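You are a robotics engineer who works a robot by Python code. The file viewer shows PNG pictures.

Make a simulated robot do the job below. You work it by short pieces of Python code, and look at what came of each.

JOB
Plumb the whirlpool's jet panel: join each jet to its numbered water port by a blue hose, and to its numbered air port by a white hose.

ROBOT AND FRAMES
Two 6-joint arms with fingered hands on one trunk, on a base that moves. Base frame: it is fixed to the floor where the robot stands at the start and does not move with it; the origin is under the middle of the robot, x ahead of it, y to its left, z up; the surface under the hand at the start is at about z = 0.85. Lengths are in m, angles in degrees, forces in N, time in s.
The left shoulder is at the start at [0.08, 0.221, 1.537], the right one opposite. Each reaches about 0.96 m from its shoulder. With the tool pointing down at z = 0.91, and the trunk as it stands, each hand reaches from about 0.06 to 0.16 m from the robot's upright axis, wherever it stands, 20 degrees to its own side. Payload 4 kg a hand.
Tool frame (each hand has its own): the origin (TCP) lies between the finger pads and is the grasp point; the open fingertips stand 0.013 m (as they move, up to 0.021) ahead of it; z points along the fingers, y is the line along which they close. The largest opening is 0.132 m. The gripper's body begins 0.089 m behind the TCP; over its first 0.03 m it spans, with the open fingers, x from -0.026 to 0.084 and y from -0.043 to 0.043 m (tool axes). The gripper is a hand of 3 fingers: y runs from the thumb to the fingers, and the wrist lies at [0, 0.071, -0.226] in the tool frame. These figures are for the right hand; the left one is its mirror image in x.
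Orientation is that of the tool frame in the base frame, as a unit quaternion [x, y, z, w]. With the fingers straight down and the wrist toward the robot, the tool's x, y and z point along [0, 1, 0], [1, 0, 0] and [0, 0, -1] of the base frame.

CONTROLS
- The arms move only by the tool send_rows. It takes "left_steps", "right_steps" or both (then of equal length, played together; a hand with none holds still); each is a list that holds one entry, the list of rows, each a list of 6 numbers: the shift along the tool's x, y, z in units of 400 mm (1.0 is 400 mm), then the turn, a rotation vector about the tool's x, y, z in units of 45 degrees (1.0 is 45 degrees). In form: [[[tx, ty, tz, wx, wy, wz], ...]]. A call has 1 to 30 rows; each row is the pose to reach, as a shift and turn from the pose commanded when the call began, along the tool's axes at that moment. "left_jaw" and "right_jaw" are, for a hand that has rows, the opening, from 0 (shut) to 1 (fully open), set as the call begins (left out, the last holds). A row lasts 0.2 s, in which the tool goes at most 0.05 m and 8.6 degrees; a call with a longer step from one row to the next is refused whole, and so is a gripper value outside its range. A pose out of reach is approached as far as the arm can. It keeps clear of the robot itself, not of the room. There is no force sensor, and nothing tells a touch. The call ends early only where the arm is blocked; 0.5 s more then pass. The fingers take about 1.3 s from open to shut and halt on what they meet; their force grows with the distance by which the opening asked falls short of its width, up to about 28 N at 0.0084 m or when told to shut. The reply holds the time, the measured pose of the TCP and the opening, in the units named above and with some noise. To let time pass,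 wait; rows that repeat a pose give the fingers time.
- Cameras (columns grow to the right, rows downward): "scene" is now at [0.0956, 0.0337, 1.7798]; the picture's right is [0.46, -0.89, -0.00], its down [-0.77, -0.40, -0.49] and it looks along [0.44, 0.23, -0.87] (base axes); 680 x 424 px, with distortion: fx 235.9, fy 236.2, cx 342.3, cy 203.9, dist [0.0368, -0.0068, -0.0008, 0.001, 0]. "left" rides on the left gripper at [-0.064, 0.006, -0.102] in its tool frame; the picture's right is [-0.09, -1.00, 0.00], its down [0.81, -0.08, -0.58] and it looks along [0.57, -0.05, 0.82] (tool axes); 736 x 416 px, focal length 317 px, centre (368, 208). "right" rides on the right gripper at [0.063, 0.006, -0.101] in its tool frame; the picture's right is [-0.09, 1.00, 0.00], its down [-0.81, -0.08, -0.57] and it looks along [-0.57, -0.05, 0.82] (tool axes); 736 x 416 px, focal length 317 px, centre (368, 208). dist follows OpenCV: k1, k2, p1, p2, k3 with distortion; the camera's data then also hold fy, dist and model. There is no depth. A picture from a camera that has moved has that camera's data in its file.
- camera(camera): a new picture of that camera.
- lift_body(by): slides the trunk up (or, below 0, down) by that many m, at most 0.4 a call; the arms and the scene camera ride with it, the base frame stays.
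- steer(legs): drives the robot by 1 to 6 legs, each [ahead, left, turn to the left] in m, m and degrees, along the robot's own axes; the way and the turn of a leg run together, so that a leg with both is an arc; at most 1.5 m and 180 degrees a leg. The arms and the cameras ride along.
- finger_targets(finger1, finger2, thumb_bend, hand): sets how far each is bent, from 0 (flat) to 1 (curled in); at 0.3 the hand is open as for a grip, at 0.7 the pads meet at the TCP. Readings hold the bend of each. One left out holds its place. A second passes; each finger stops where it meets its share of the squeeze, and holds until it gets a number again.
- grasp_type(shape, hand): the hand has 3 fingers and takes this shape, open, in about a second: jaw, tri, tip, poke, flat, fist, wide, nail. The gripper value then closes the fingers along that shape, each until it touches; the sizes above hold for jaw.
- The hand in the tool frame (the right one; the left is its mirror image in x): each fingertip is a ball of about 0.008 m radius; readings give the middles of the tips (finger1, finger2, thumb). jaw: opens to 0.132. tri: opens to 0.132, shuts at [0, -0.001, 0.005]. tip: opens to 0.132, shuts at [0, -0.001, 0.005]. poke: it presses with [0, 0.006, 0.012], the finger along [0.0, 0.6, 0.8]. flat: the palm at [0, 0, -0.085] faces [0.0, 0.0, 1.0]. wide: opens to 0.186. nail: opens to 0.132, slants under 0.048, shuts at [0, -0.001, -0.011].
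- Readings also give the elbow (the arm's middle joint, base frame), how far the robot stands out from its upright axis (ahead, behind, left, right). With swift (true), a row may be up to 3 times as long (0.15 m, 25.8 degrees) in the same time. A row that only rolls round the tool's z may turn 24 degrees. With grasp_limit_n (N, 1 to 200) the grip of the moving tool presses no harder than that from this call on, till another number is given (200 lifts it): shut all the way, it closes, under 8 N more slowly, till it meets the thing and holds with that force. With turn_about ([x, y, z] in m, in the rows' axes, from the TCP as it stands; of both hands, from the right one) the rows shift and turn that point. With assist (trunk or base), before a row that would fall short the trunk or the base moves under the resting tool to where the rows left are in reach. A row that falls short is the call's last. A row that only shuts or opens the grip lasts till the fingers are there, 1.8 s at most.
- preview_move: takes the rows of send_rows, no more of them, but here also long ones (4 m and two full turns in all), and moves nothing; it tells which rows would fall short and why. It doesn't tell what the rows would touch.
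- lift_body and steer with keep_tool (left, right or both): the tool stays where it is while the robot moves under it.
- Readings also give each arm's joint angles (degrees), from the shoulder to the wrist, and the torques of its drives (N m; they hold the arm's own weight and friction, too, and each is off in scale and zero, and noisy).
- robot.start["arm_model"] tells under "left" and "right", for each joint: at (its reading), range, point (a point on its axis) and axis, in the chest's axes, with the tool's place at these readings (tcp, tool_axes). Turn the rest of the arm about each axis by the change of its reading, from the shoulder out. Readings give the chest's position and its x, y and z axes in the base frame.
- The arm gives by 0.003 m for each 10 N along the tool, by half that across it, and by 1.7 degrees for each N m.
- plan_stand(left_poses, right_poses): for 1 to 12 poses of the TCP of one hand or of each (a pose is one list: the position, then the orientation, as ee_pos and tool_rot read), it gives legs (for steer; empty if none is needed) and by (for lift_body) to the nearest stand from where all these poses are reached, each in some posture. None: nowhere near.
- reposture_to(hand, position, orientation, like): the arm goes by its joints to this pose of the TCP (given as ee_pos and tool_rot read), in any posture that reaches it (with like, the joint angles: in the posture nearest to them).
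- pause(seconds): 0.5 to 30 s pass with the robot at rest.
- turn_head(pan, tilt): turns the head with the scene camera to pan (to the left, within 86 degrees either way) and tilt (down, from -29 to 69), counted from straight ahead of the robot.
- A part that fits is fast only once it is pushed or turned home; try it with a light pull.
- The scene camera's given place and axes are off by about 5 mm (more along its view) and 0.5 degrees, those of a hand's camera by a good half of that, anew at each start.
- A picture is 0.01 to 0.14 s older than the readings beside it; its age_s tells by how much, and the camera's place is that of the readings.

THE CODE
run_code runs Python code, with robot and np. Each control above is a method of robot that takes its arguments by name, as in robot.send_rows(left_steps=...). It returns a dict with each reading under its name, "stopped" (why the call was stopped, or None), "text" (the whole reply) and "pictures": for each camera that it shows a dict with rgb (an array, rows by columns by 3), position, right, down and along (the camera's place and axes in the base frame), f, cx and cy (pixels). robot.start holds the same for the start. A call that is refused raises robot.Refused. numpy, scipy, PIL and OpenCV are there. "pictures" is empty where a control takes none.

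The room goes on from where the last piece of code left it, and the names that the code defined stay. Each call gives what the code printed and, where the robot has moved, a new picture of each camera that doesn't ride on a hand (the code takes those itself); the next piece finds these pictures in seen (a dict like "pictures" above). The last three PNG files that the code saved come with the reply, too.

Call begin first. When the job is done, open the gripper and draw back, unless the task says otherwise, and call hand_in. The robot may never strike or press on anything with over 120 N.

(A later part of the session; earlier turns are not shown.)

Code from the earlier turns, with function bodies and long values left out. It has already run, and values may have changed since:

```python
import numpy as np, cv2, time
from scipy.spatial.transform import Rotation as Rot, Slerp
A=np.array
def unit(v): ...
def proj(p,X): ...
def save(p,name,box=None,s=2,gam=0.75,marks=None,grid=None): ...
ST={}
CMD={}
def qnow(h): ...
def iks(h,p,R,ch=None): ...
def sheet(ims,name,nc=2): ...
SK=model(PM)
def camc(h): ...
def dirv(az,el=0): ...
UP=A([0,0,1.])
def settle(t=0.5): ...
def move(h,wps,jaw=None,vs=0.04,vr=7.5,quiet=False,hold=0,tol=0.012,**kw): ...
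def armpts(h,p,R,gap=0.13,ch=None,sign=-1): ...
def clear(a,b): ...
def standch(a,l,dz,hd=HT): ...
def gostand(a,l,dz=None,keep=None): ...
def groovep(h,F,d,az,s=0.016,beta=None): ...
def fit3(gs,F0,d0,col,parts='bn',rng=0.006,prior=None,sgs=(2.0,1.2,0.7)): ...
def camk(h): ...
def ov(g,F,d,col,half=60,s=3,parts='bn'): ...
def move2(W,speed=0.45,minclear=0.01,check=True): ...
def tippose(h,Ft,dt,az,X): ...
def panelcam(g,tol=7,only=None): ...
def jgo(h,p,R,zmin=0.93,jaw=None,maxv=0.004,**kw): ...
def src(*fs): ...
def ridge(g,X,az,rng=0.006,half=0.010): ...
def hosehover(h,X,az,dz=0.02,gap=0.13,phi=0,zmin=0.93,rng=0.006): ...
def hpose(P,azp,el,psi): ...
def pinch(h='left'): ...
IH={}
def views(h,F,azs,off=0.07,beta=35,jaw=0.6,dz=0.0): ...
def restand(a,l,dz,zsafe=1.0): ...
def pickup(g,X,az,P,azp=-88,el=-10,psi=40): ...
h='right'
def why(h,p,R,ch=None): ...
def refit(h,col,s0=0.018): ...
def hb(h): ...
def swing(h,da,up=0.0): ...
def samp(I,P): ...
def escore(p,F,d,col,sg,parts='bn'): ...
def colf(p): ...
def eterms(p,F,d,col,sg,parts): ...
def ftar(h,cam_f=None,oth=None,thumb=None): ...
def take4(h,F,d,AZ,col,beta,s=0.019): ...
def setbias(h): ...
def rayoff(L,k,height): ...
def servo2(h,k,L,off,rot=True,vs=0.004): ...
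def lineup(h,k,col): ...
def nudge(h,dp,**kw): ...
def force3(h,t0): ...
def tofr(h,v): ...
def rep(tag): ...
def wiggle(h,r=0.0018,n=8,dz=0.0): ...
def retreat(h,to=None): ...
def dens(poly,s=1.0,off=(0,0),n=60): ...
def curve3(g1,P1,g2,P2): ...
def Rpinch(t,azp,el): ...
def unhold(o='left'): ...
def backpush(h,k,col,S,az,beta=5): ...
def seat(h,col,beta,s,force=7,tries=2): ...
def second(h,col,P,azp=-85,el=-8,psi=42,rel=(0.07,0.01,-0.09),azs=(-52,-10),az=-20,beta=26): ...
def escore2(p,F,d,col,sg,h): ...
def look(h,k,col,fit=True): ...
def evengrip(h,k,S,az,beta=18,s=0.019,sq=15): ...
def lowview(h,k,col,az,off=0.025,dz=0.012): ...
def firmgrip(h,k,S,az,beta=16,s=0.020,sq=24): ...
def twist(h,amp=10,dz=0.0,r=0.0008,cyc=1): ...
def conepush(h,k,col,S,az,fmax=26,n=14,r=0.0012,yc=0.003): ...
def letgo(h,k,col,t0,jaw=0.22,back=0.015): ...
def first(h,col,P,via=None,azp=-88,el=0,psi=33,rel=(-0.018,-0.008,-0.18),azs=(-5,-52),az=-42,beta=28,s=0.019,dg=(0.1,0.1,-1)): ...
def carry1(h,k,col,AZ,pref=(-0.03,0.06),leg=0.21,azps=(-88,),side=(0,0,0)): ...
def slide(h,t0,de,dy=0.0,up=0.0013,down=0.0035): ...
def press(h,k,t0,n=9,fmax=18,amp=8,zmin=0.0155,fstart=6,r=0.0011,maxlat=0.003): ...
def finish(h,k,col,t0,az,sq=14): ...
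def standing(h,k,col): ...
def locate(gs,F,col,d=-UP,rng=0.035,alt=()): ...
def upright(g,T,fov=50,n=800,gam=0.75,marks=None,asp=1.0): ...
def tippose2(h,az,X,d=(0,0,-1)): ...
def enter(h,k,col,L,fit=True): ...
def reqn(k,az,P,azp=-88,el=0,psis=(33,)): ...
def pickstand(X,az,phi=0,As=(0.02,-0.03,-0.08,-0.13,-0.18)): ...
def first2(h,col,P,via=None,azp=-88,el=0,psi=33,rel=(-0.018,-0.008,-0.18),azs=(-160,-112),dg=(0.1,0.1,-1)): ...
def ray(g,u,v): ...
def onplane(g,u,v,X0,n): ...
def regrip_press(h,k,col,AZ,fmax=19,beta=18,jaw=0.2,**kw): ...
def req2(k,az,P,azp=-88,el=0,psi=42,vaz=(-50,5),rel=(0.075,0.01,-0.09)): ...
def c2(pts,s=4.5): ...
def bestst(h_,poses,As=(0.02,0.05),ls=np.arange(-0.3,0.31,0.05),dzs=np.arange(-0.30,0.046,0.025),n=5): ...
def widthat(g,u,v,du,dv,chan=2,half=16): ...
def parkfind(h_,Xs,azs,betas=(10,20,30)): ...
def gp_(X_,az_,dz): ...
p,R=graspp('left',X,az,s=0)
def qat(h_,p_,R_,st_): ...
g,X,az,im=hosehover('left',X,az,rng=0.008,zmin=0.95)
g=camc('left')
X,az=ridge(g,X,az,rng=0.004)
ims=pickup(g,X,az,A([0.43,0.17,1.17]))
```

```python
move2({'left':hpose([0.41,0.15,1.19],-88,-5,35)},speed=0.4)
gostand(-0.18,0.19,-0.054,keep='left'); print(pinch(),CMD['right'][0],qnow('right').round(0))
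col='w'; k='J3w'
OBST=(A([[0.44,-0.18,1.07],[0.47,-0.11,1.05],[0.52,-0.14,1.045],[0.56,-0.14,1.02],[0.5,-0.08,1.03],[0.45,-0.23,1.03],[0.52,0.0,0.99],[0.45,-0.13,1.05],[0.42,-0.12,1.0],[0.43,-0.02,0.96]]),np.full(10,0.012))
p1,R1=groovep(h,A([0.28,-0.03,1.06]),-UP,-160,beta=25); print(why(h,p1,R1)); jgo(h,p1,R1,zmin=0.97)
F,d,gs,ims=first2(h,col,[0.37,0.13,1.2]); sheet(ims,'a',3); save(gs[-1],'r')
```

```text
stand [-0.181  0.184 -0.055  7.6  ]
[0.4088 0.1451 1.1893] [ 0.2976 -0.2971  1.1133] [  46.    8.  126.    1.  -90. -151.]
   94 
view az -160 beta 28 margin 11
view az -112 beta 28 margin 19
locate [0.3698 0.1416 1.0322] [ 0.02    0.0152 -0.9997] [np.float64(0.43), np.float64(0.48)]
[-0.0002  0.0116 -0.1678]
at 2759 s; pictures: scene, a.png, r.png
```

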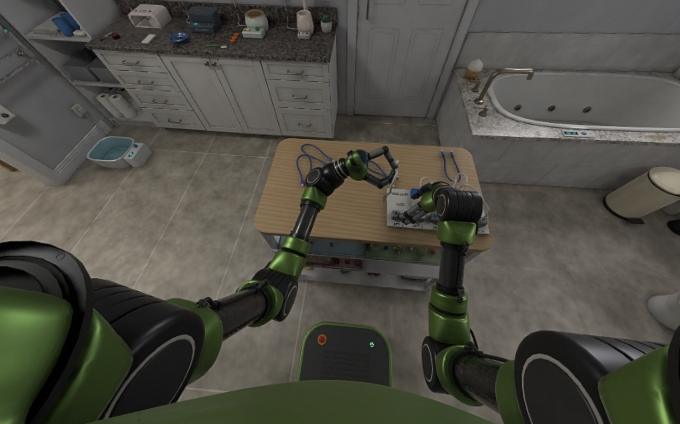

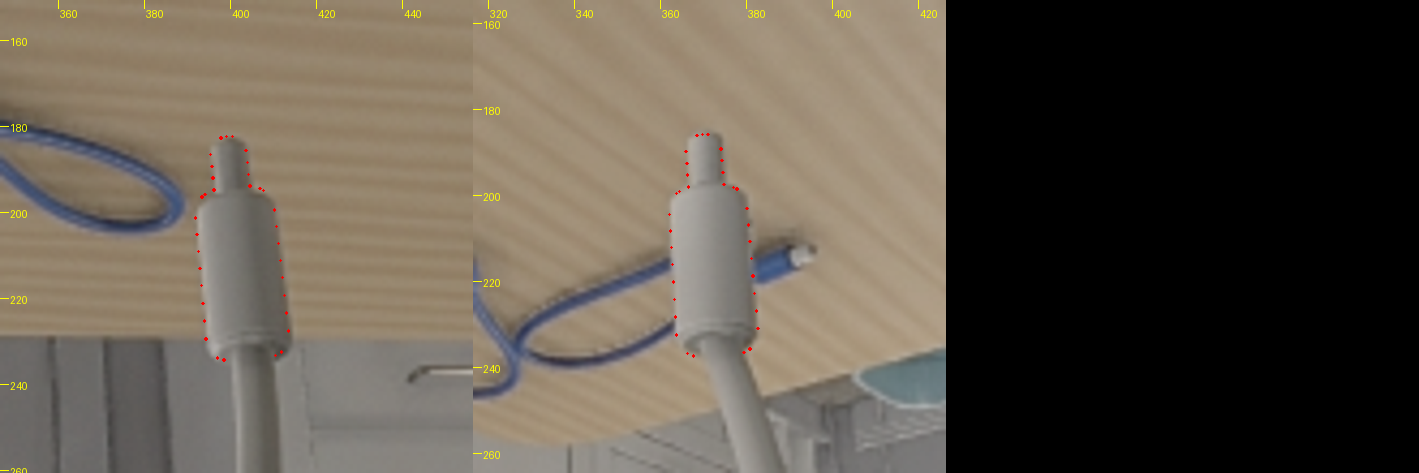

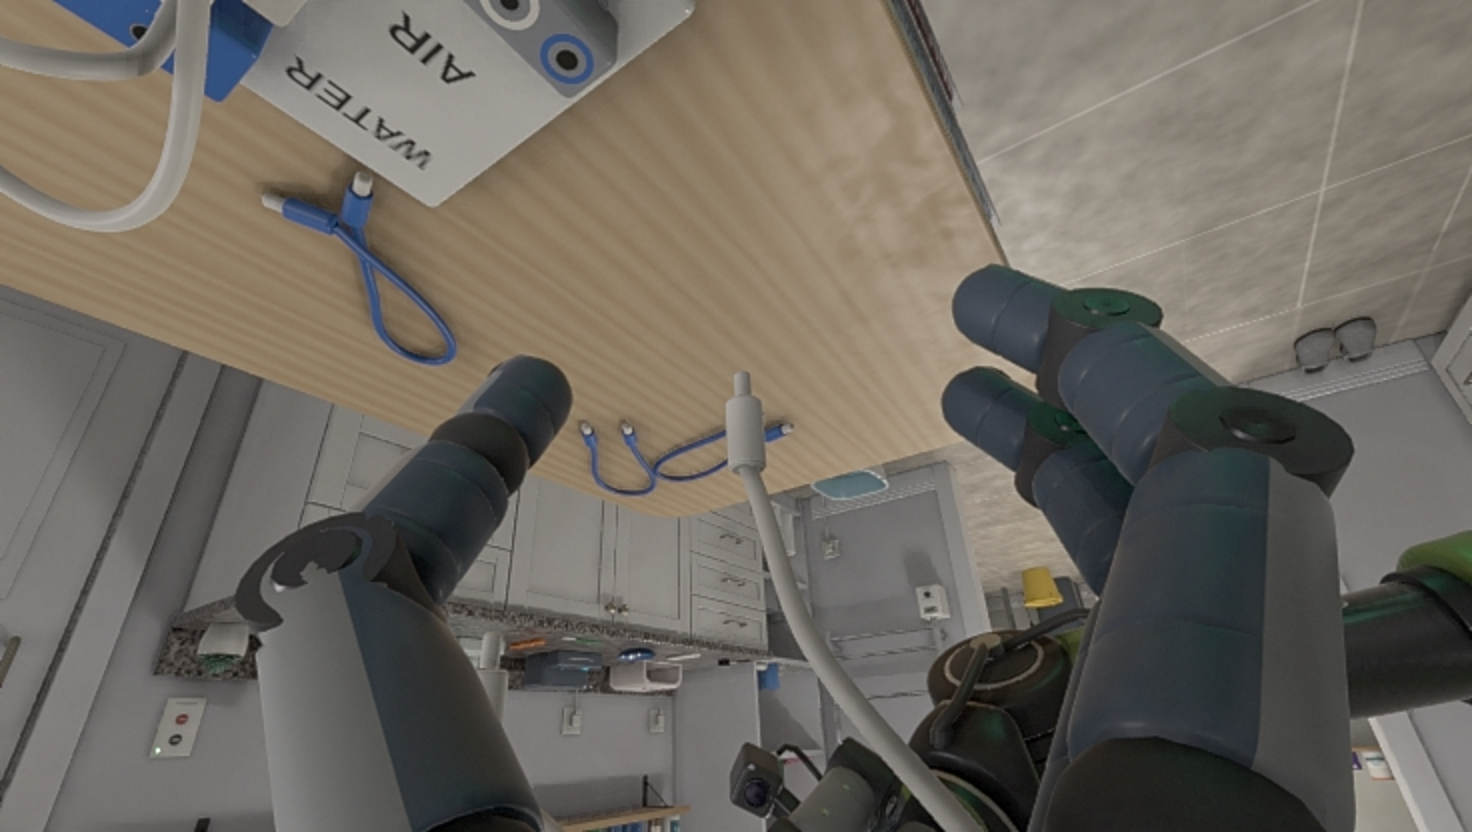

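```python
pr=groovep(h,F,d,-118,beta=33,s=0.019); cl=clear(armpts('left',*CMD['left'],0.0),armpts(h,*pr,0.04)); print(why(h,*pr),cl)
if cl>0.012:
    ims=take4(h,F,d,-118,col,33); sheet([i.resize((440,440)) for i in ims],'a',3)
```

```text
25e  0.013722447600656378
take: shift [ 0.1 -0.7  1.4] depth diff -1.1 sc 0.46
seat: s 18.8 y -1.7 beta 33 sc 0.40
[[0.0117, 0.0097, 0.0055], [-0.0115, 0.0024, 0.004], [0.0008, -0.0125, 0.003]] asym 7.3
inhand Ft [ 4.1 -1.4 23.1] beta 12.4 s 18.9 sc 0.38
at 2773 s; pictures: scene, a.png
```

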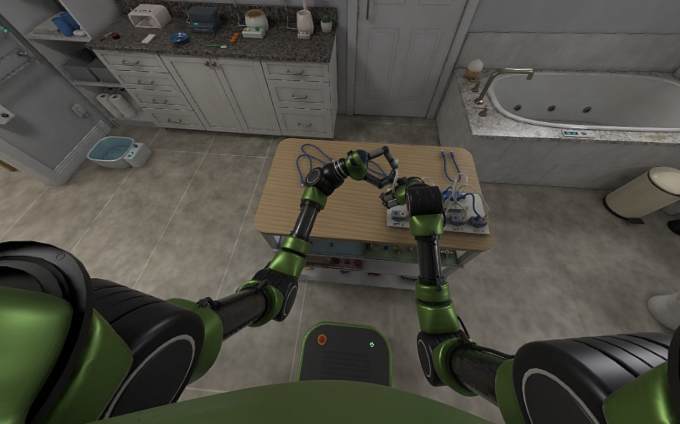

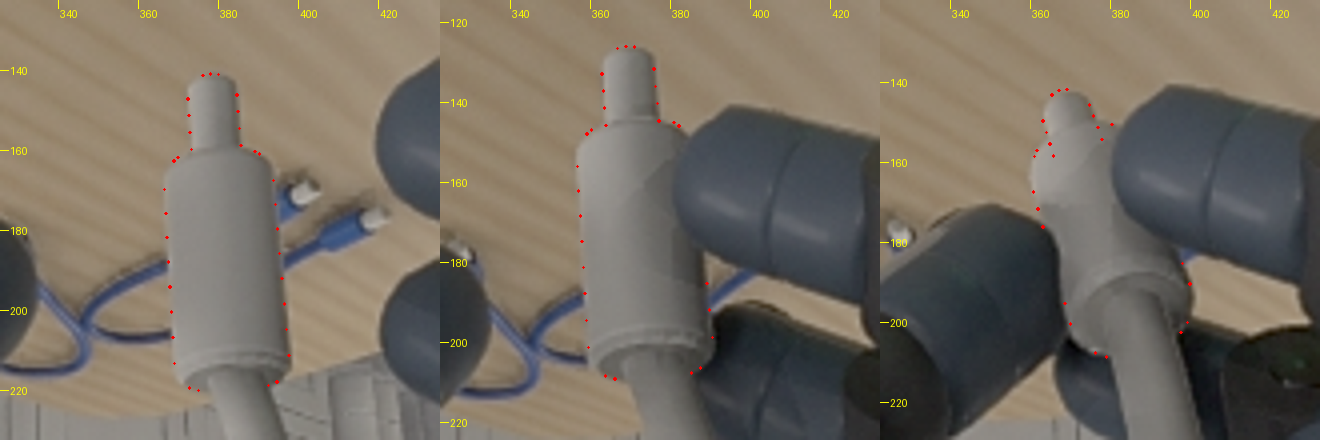

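```python
move(h,CMD[h],jaw=0.35,hold=3,quiet=True,grasp_limit_n=200)
nudge(h,dirv(-118)*0.04+UP*0.008,vs=0.008,quiet=True); settle(2.0)
g=camk(h); Fi,di,sc=fit3([g],F,d,col,rng=0.005,sgs=(1.5,1.0,.7)); print((Fi-F)*1000,sc); i0=ov(g,Fi,di,col,55,4.0)
r_=unit(Fi-g['position']); F=Fi-r_*((Fi-F)@r_)
ims=take4(h,F,d,-112,col,26); sheet([i.resize((440,440)) for i in [i0]+ims],'a',4)
```

```text
[7.769  2.8825 0.1465] 0.4729359291848682
take: shift [-0.9  0.2  0.7] depth diff 0.4 sc 0.45
seat: s 16.7 y -8.3 beta 27 sc 0.21
seat: s 17.0 y -8.3 beta 26 sc 0.21
[[0.0122, 0.0003, 0.0034], [-0.0117, 0.009, 0.0067], [-0.0004, -0.0145, 0.0045]] asym -8.7
inhand Ft [-7.8 -0.3 22.7] beta -21.6 s 19.8 sc 0.36
at 2798 s; pictures: scene, a.png
```

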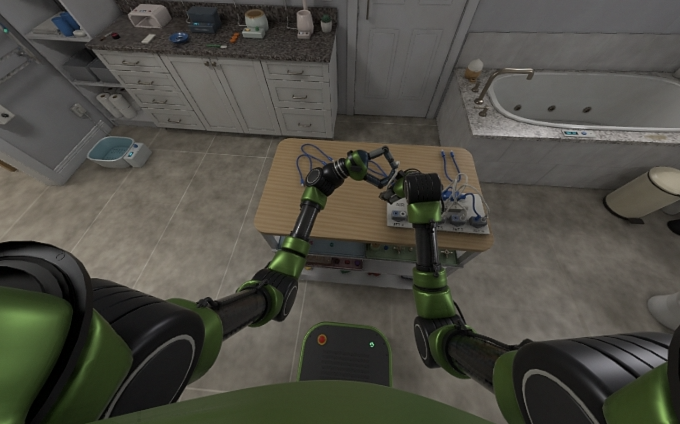

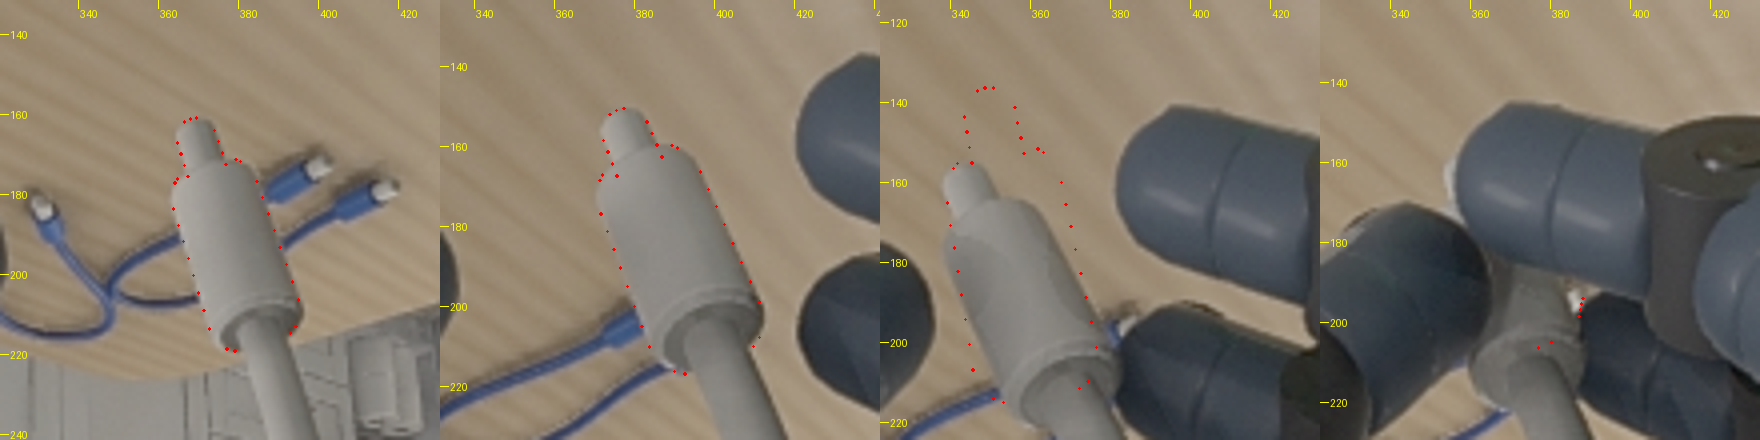

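```python
move(h,CMD[h],jaw=0.35,hold=4,quiet=True,grasp_limit_n=200)
nudge(h,dirv(-112)*0.04+UP*0.008,vs=0.008,quiet=True); settle(2.0); print(di)
gs=views(h,F,[-112,-160],off=0.06,beta=28)
F,d,ims=locate(gs,F,col,d=di,rng=0.025,alt=[(0,0,-1)]); print(F-pinch()); sheet(ims,'a',3)
for a in(-110,-120,-135,-150):
    pr=groovep(h,F,d,a,beta=28,s=0.019); print(a,why(h,*pr),round(clear(armpts('left',*CMD['left'],0.0),armpts(h,*pr,0.04)),3))
```

```text
[ 0.285   0.0996 -0.9533]
view az -112 beta 28 margin 22
view az -160 beta 28 margin 9
locate [0.3757 0.1427 1.033 ] [ 0.287   0.1191 -0.9505] [np.float64(0.48), np.float64(0.43)]
[ 0.0057  0.0127 -0.167 ]
-110   18e  0.036
-120   17e  0.04
-135   17e  0.043
-150   19e  0.043
at 2810 s; pictures: scene, a.png
```

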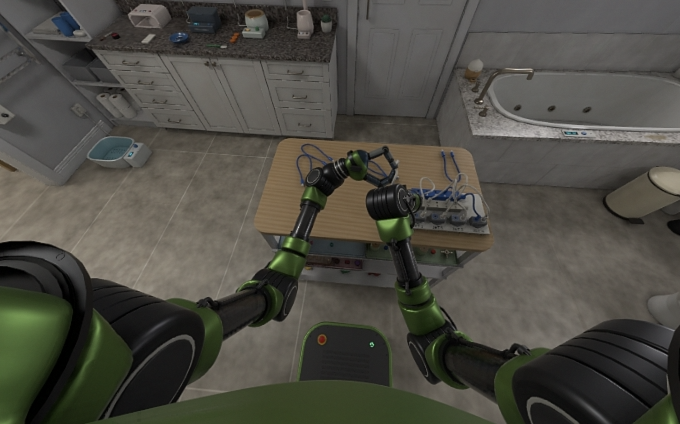

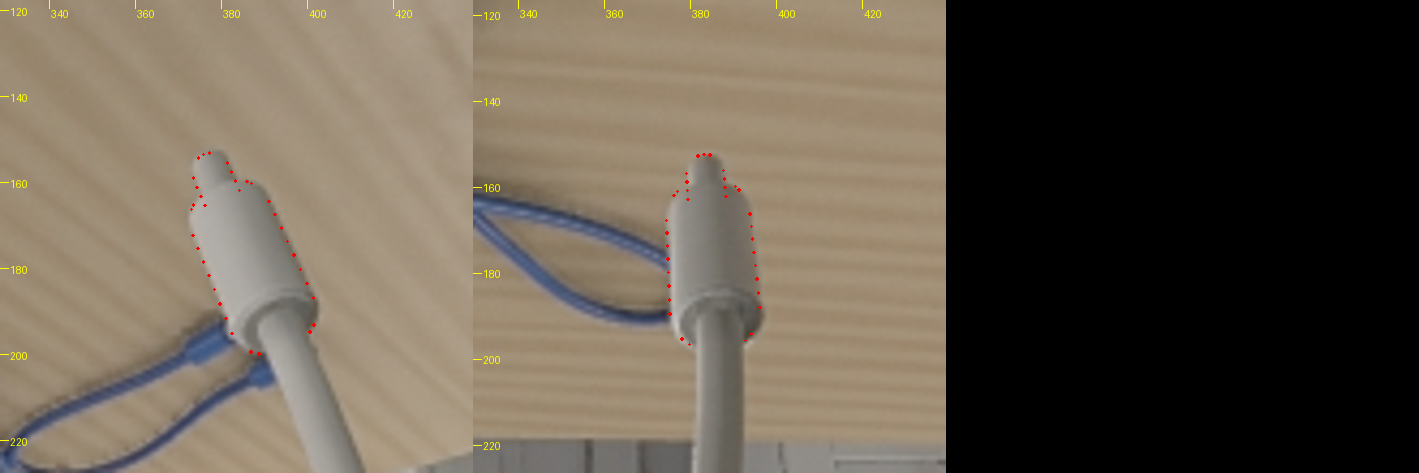

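```python
ims=take4(h,F,d,-135,col,28); sheet([i.resize((440,440)) for i in ims],'a',3)
```

```text
take: shift [-1.9 -0.9  0.5] depth diff -3.7 sc 0.38
seat: s 21.3 y 0.7 beta 26 sc 0.32
seat: s 16.8 y -1.6 beta 29 sc 0.33
[[0.0124, 0.0099, 0.005], [-0.0115, 0.0064, 0.004], [0.0002, -0.0106, 0.0029]] asym 3.5
inhand Ft [ 6.6  0.4 22.1] beta 20.5 s 18.9 sc 0.35
at 2825 s; pictures: scene, a.png
```

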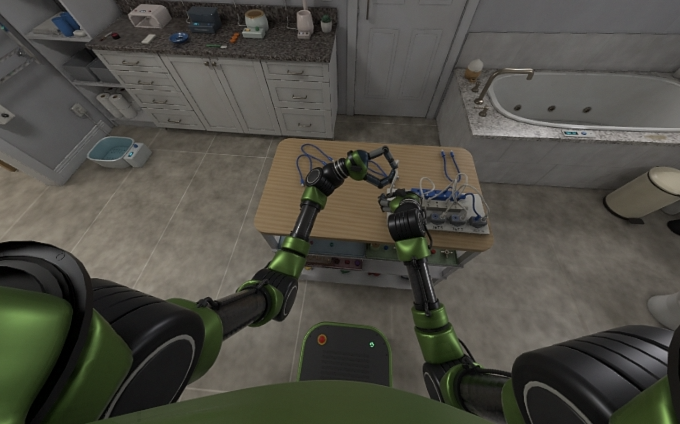

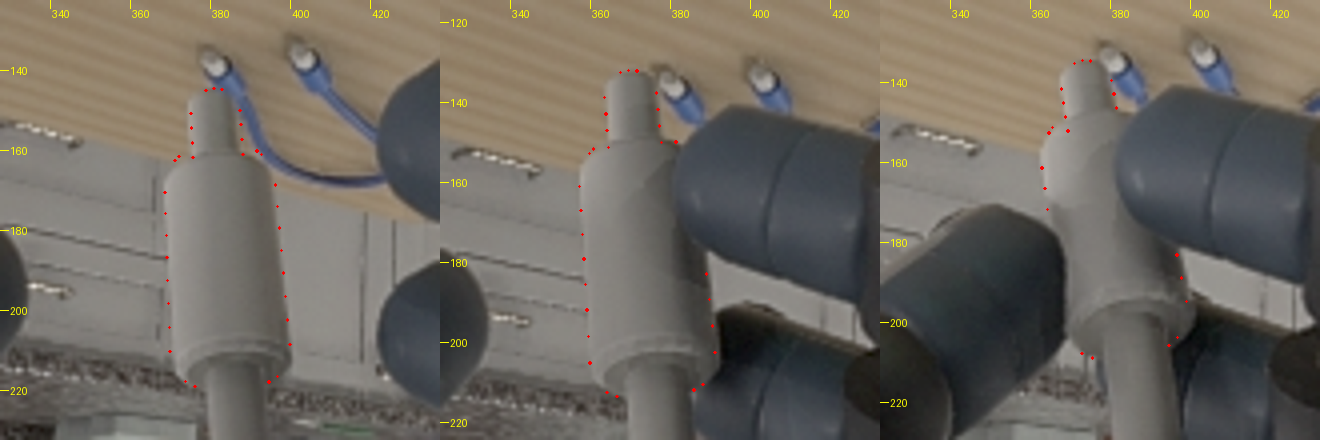

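```python
def carryn(h,k,col,AZ,hoff=(-0.02,0.075,0.199),psi=25,azp=-88,side=(-0.05,0.0,0)):
    pr=tippose(h,*IH[h],AZ,SK[k]+UP*0.02); pl=hpose(SK[k]+UP*0.026+A(hoff),azp,0,psi); side=A(side)
    print(why(h,*pr),why('left',*pl),'clear %.3f'%clear(armpts('left',*pl,0.0),armpts(h,*pr,0.03)))
    move2({h:[(pr[0]+UP*0.08+side*1.2,pr[1]),(pr[0]+UP*0.015+side,pr[1])],'left':[(pl[0]+UP*0.08+side*1.1,pl[1]),(pl[0]+UP*0.015+side*0.9,pl[1])]},speed=0.4)
    move2({h:pr,'left':pl},speed=0.3); settle(0.7); save(camc(h),'r')
    return lineup(h,k,col)
AZ=-150
L,ims=carryn(h,k,col,AZ); sheet(ims,'a',3)
```

```text
32e    30r  clear 0.032
J3w n=6 tip [ 0.9 -2.3 24.6] tilt [ 0.2 -3.3] beta 21.8 Ft [ 7.1 -0.6 22.1] sc 0.30
J3w n=0* tip [-3.1 -4.9  6.5] tilt [-3.6 -1.7] beta 25.7 Ft [ 8.2 -0.4 21.4] sc 0.28
asym 3.4
at 2833 s; pictures: scene, r.png, a.png
```

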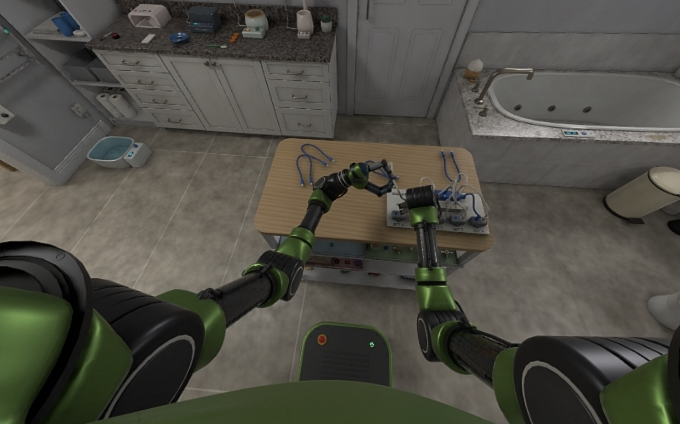

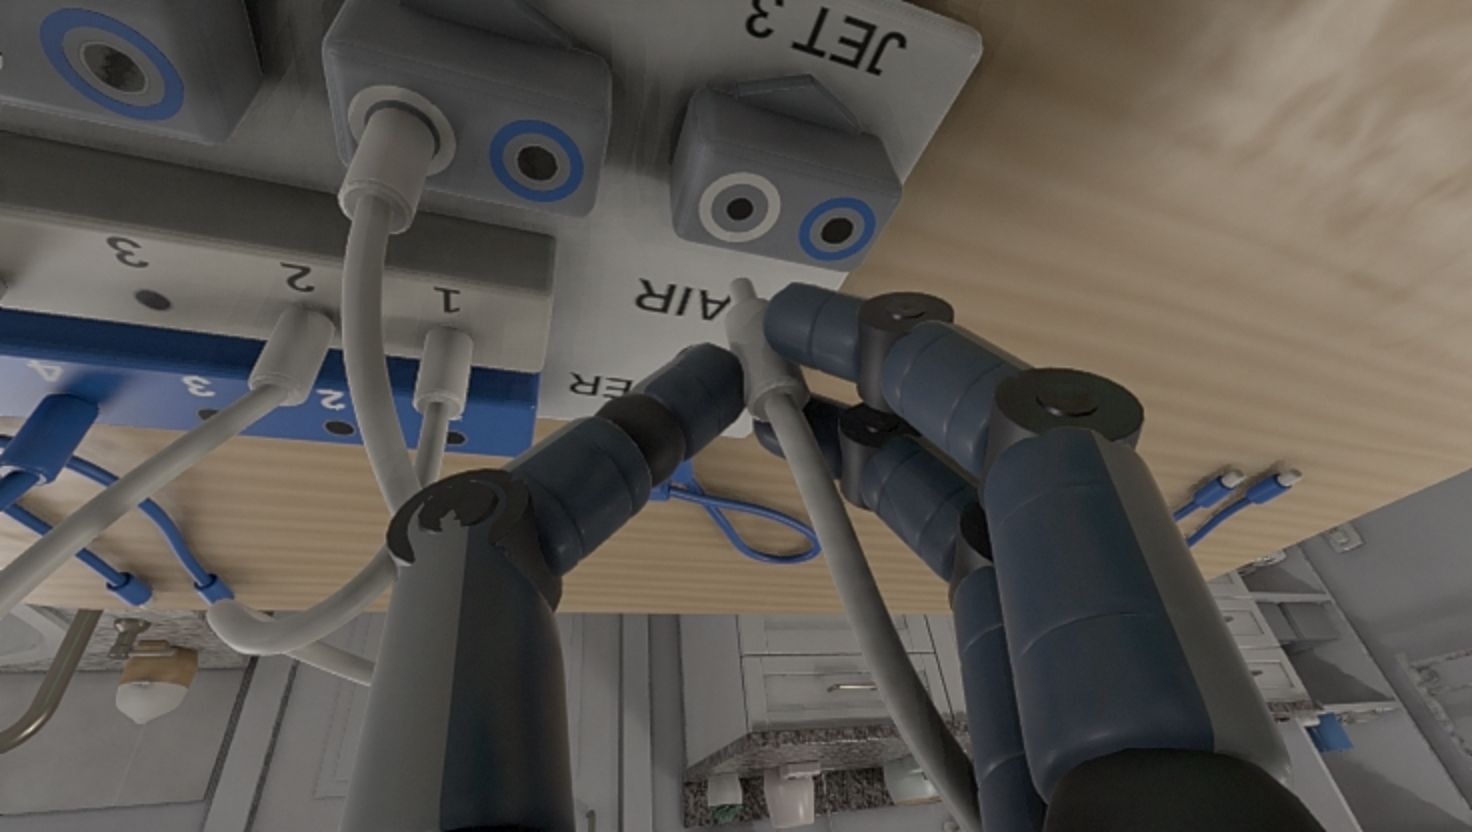

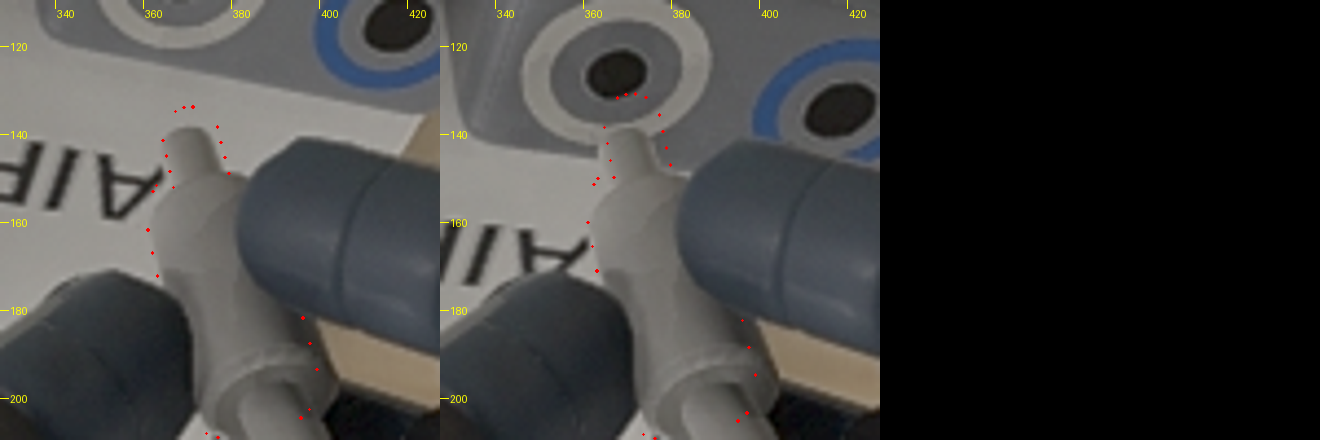

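```python
im=refit(h,col); g=camc(h); gp,o,e=panelcam(g); print(o,e); print(IH[h])
sheet([im],'a',3); save(g,'r',marks=proj(g,A([SK[k_] for k_ in SK])))
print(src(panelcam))
```

```text
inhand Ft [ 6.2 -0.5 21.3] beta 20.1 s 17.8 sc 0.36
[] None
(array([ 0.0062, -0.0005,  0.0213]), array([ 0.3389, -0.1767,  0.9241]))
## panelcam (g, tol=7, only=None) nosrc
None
at 2833 s; pictures: a.png, r.png
```

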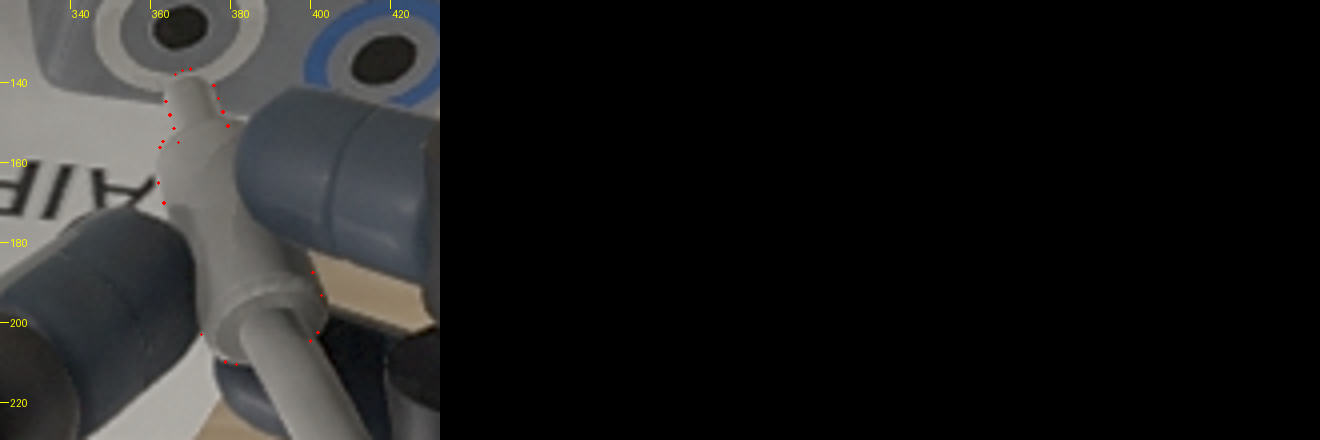

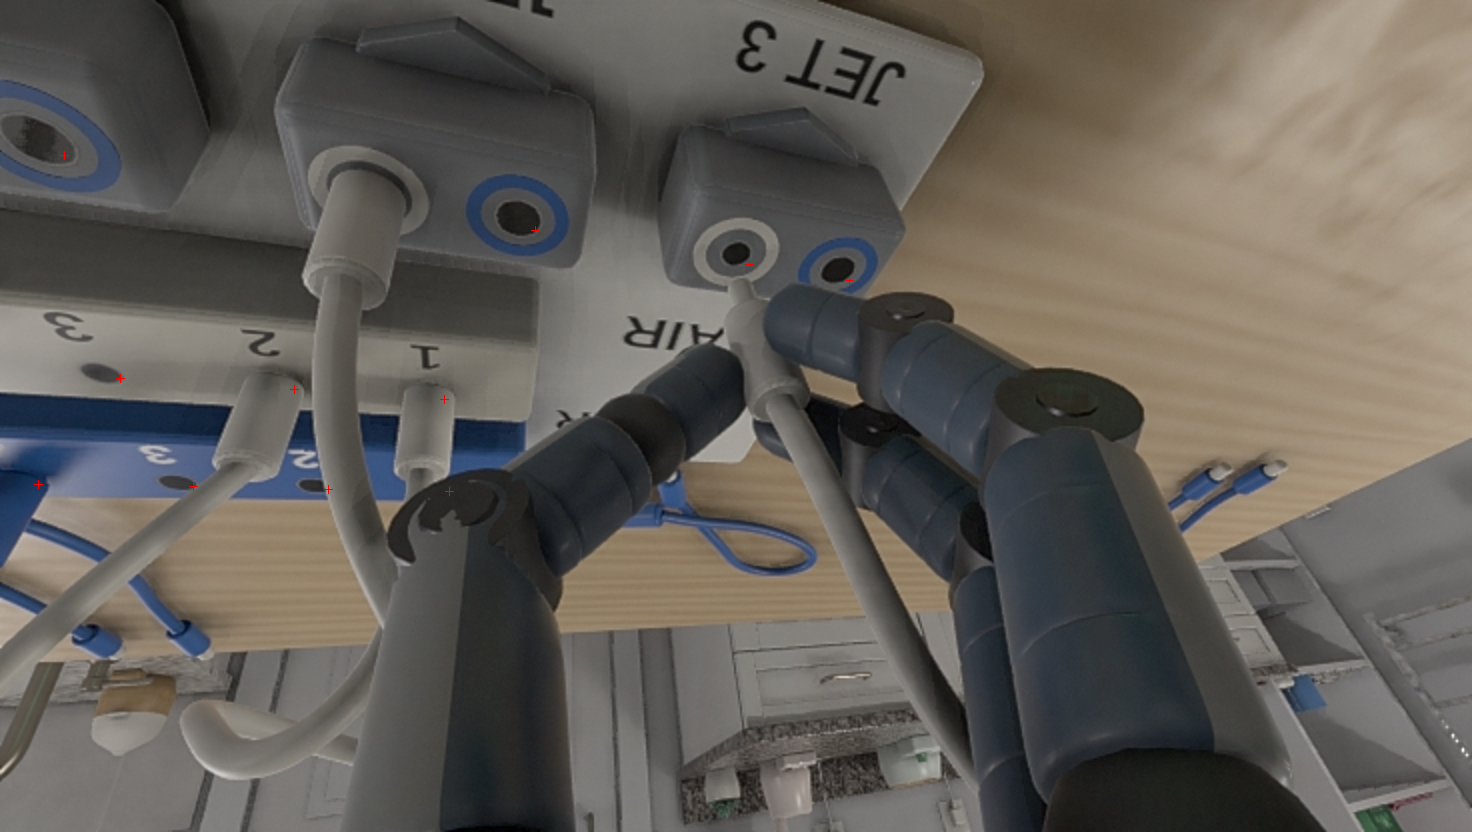

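```python
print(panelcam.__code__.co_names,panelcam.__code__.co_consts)
_pc0=panelcam
def panelcam(g,tol=7,only=None):
    gp,o,e=_pc0(g,tol,only)
    g2,o2,e2=_pc0(g,13,only)
    if len(o2)>len(o): return g2,o2,e2
    return gp,o,e
gp,o,e=panelcam(g); print(o,e,(A(gp['position'])-A(g['position']))*1000)
IH[h]=(A([5.8,-0.5,21.4])/1000,unit(A([0.32,-0.18,0.93])))
setbias(h); L=look(h,k,col,fit=False); sheet([L['im']],'a',3)
```

```text
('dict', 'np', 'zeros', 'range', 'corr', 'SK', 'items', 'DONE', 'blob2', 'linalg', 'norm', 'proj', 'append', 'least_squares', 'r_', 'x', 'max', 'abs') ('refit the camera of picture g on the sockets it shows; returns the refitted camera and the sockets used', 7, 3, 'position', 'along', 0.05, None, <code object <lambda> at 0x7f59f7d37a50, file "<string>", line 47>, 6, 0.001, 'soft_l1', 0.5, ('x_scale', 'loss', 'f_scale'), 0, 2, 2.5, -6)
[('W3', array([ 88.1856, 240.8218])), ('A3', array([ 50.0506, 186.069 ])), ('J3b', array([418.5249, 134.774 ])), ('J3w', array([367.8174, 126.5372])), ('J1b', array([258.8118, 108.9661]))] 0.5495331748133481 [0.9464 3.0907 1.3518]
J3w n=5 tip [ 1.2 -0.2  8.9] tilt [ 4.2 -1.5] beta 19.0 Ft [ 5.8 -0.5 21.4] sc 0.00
at 2833 s; pictures: a.png
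```

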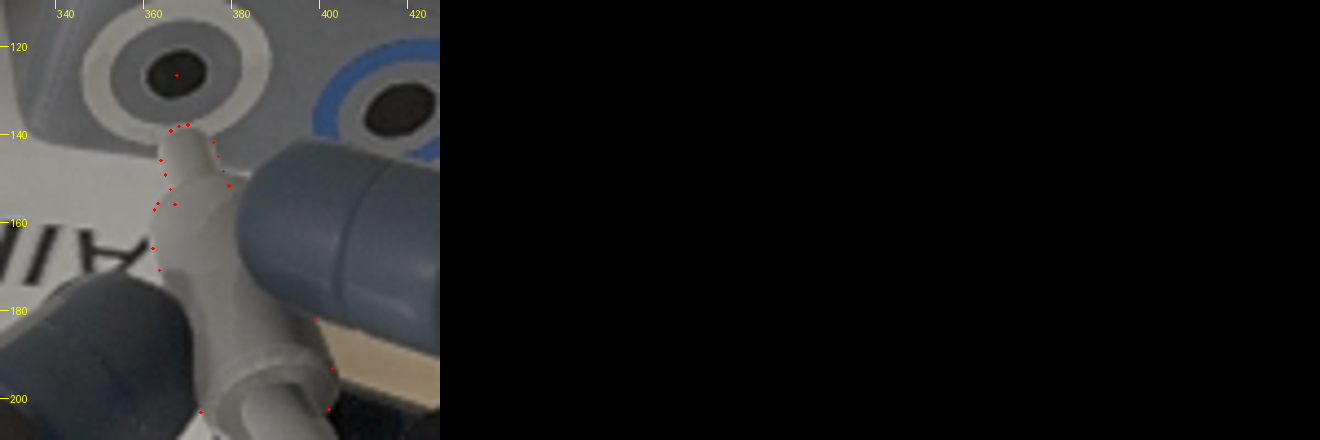

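```python
IH[h]=(A([5.6,-0.7,21.5])/1000,unit(A([0.31,-0.185,0.933])))
L=look(h,k,col,fit=False); servo2(h,k,L,UP*0.007); L=look(h,k,col,fit=False); i0=L['im']
t0,i2=enter(h,k,col,L,fit=False); sheet([i.resize((400,400)) for i in [i0]+i2],'a',3)
```

```text
J3w n=5 tip [ 1.7 -0.3  8.9] tilt [ 4.8 -1.5] beta 18.4 Ft [ 5.6 -0.7 21.5] sc 0.00
J3w n=6 tip [0.4 1.  6.6] tilt [0.4 0.2] beta 18.4 Ft [ 5.6 -0.7 21.5] sc 0.00
J3w n=4* tip [-2.3 -2.2  3.2] tilt [0.2 0.2] beta 18.4 Ft [ 5.6 -0.7 21.5] sc 0.00
J3w n=4* tip [-0.3  0.2  0.4] tilt [0.3 0.2] beta 18.4 Ft [ 5.6 -0.7 21.5] sc 0.00
forces [ 0.1 -0.6  0.4  1.3]
at 2840 s; pictures: scene, a.png
```

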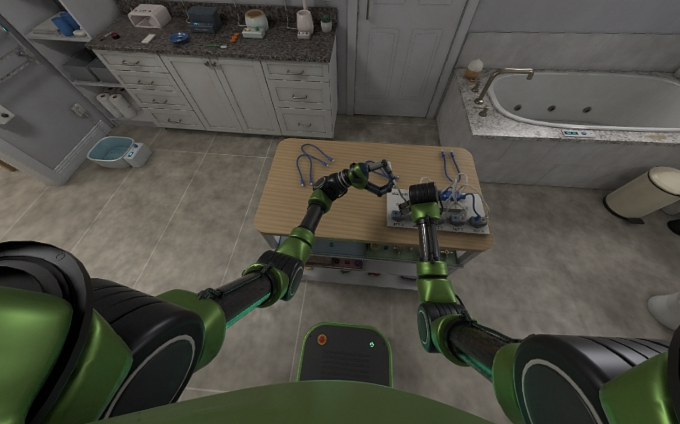

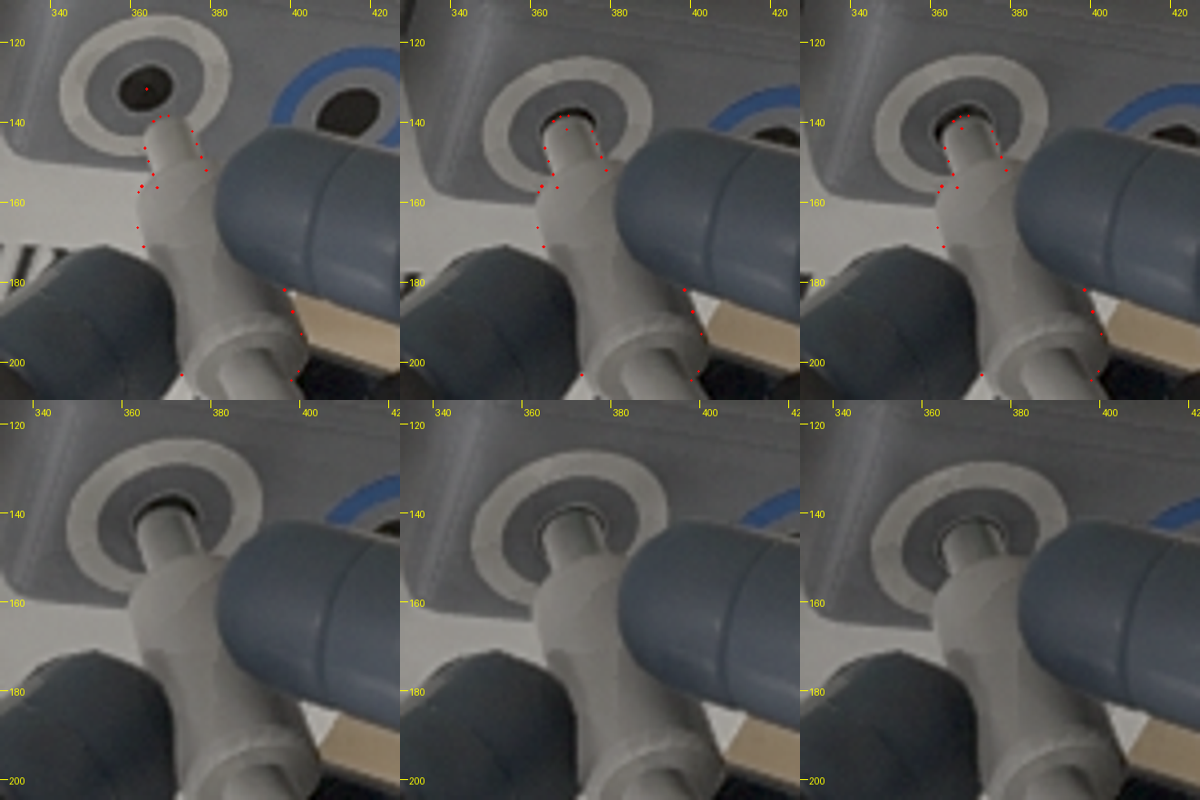

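```python
ims=press(h,k,t0,n=3,fmax=5,fstart=1); sheet([i.resize((440,440)) for i in ims],'b',3)
S=regrip_press(h,k,col,AZ)
```

```text
2(-2,-1)z24 4(-2,0)z22 4(-3,0)z20 [[0.0124, 0.0099, 0.005], [-0.0125, 0.0065, 0.0037], [0.0002, -0.0091, 0.0019]]
standing J3w n=2 gap 7.7 mm tilt [-1.   3.5] off [ 0.5 -0.5] sc 0.24
check the plug
at 2853 s; pictures: scene, b.png, a.png
```

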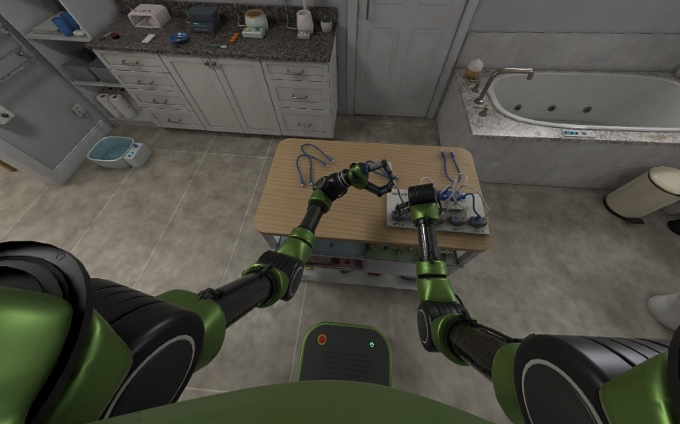

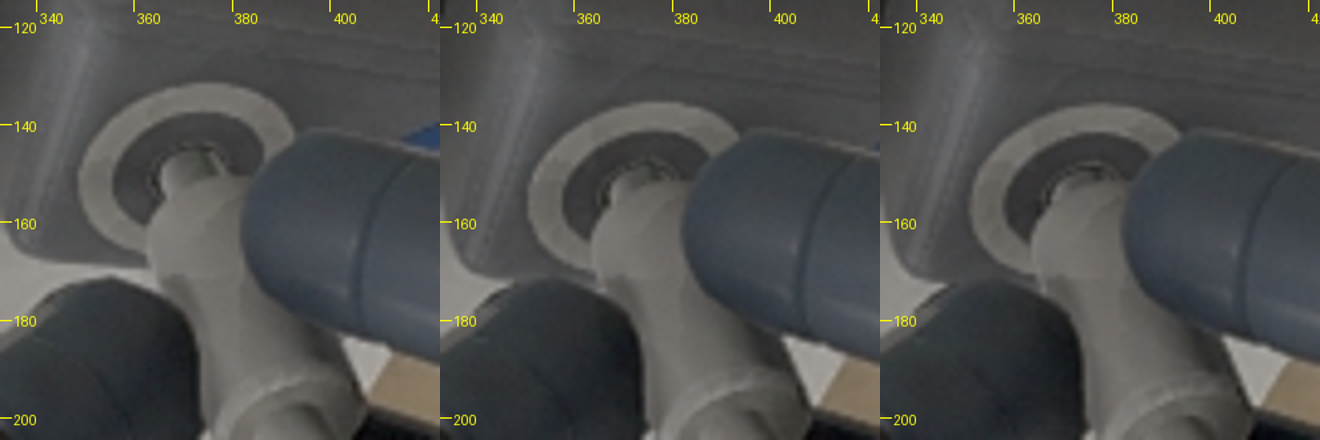

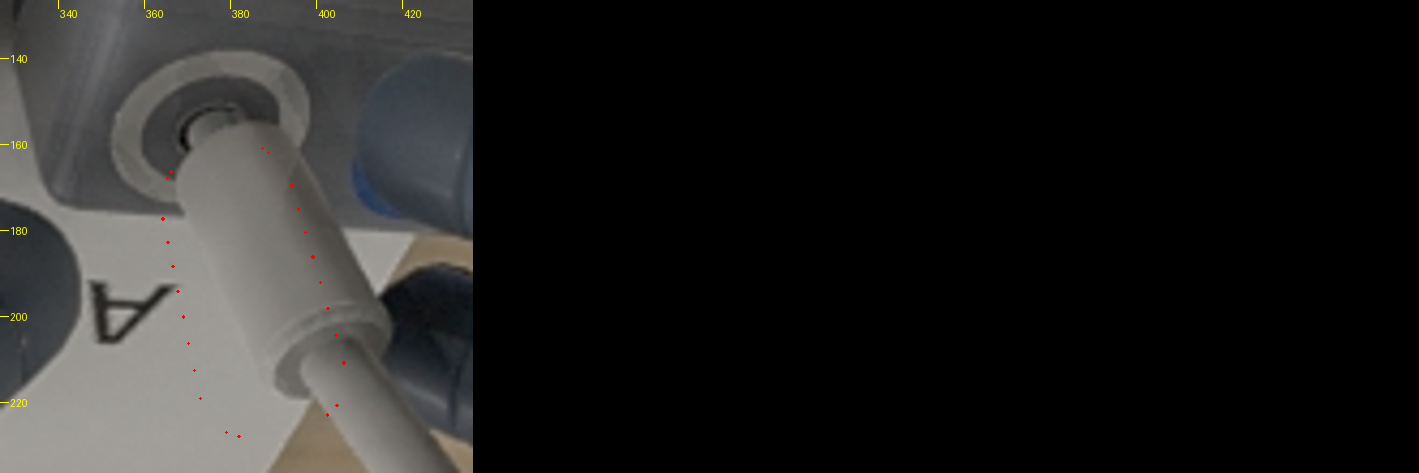

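```python
def camR(g): return np.c_[A(g['right']),A(g['down']),A(g['along'])]
def setcorr(g,gp): PCM[0]=dict(pos=A(g['position']),R=camR(g),dp=A(gp['position'])-A(g['position']),dR=camR(gp)@camR(g).T,t=float(ST['time']) if 'time' in ST else 0)
def applycorr(g):
    c=PCM[0]
    if c is None or np.linalg.norm(A(g['position'])-c['pos'])>0.09 or Rot.from_matrix(camR(g)@c['R'].T).magnitude()>np.radians(35): return g
    g2=dict(g); R=c['dR']@camR(g); g2.update(position=A(g['position'])+c['dp'],right=R[:,0],down=R[:,1],along=R[:,2]); return g2
PCM=[None]; setcorr(g,gp)
def panelcam(g,tol=7,only=None):
    g1=applycorr(g); gp,o,e=_pc0(g1,tol,only)
    if len(o)<4:
        g2,o2,e2=_pc0(g1,13,only)
        if len(o2)>len(o) and len(o2)>=3: gp,o,e=g2,o2,e2
    if len(o)>=4: setcorr(g,gp)
    return gp,o,e
g3=camc(h); gp3,o,e=panelcam(g3); print([x[0] for x in o],e)
S=standing(h,k,col); sheet([S['im']],'a',3); save(g3,'r',marks=proj(gp3,A([SK[k_] for k_ in SK])))
```

```text
['W3', 'J1b'] 0.042178988784257854
standing J3w n=2 gap 8.1 mm tilt [-1.5  3.8] off [ 0.1 -0. ] sc 0.25
at 2853 s; pictures: a.png, r.png
```

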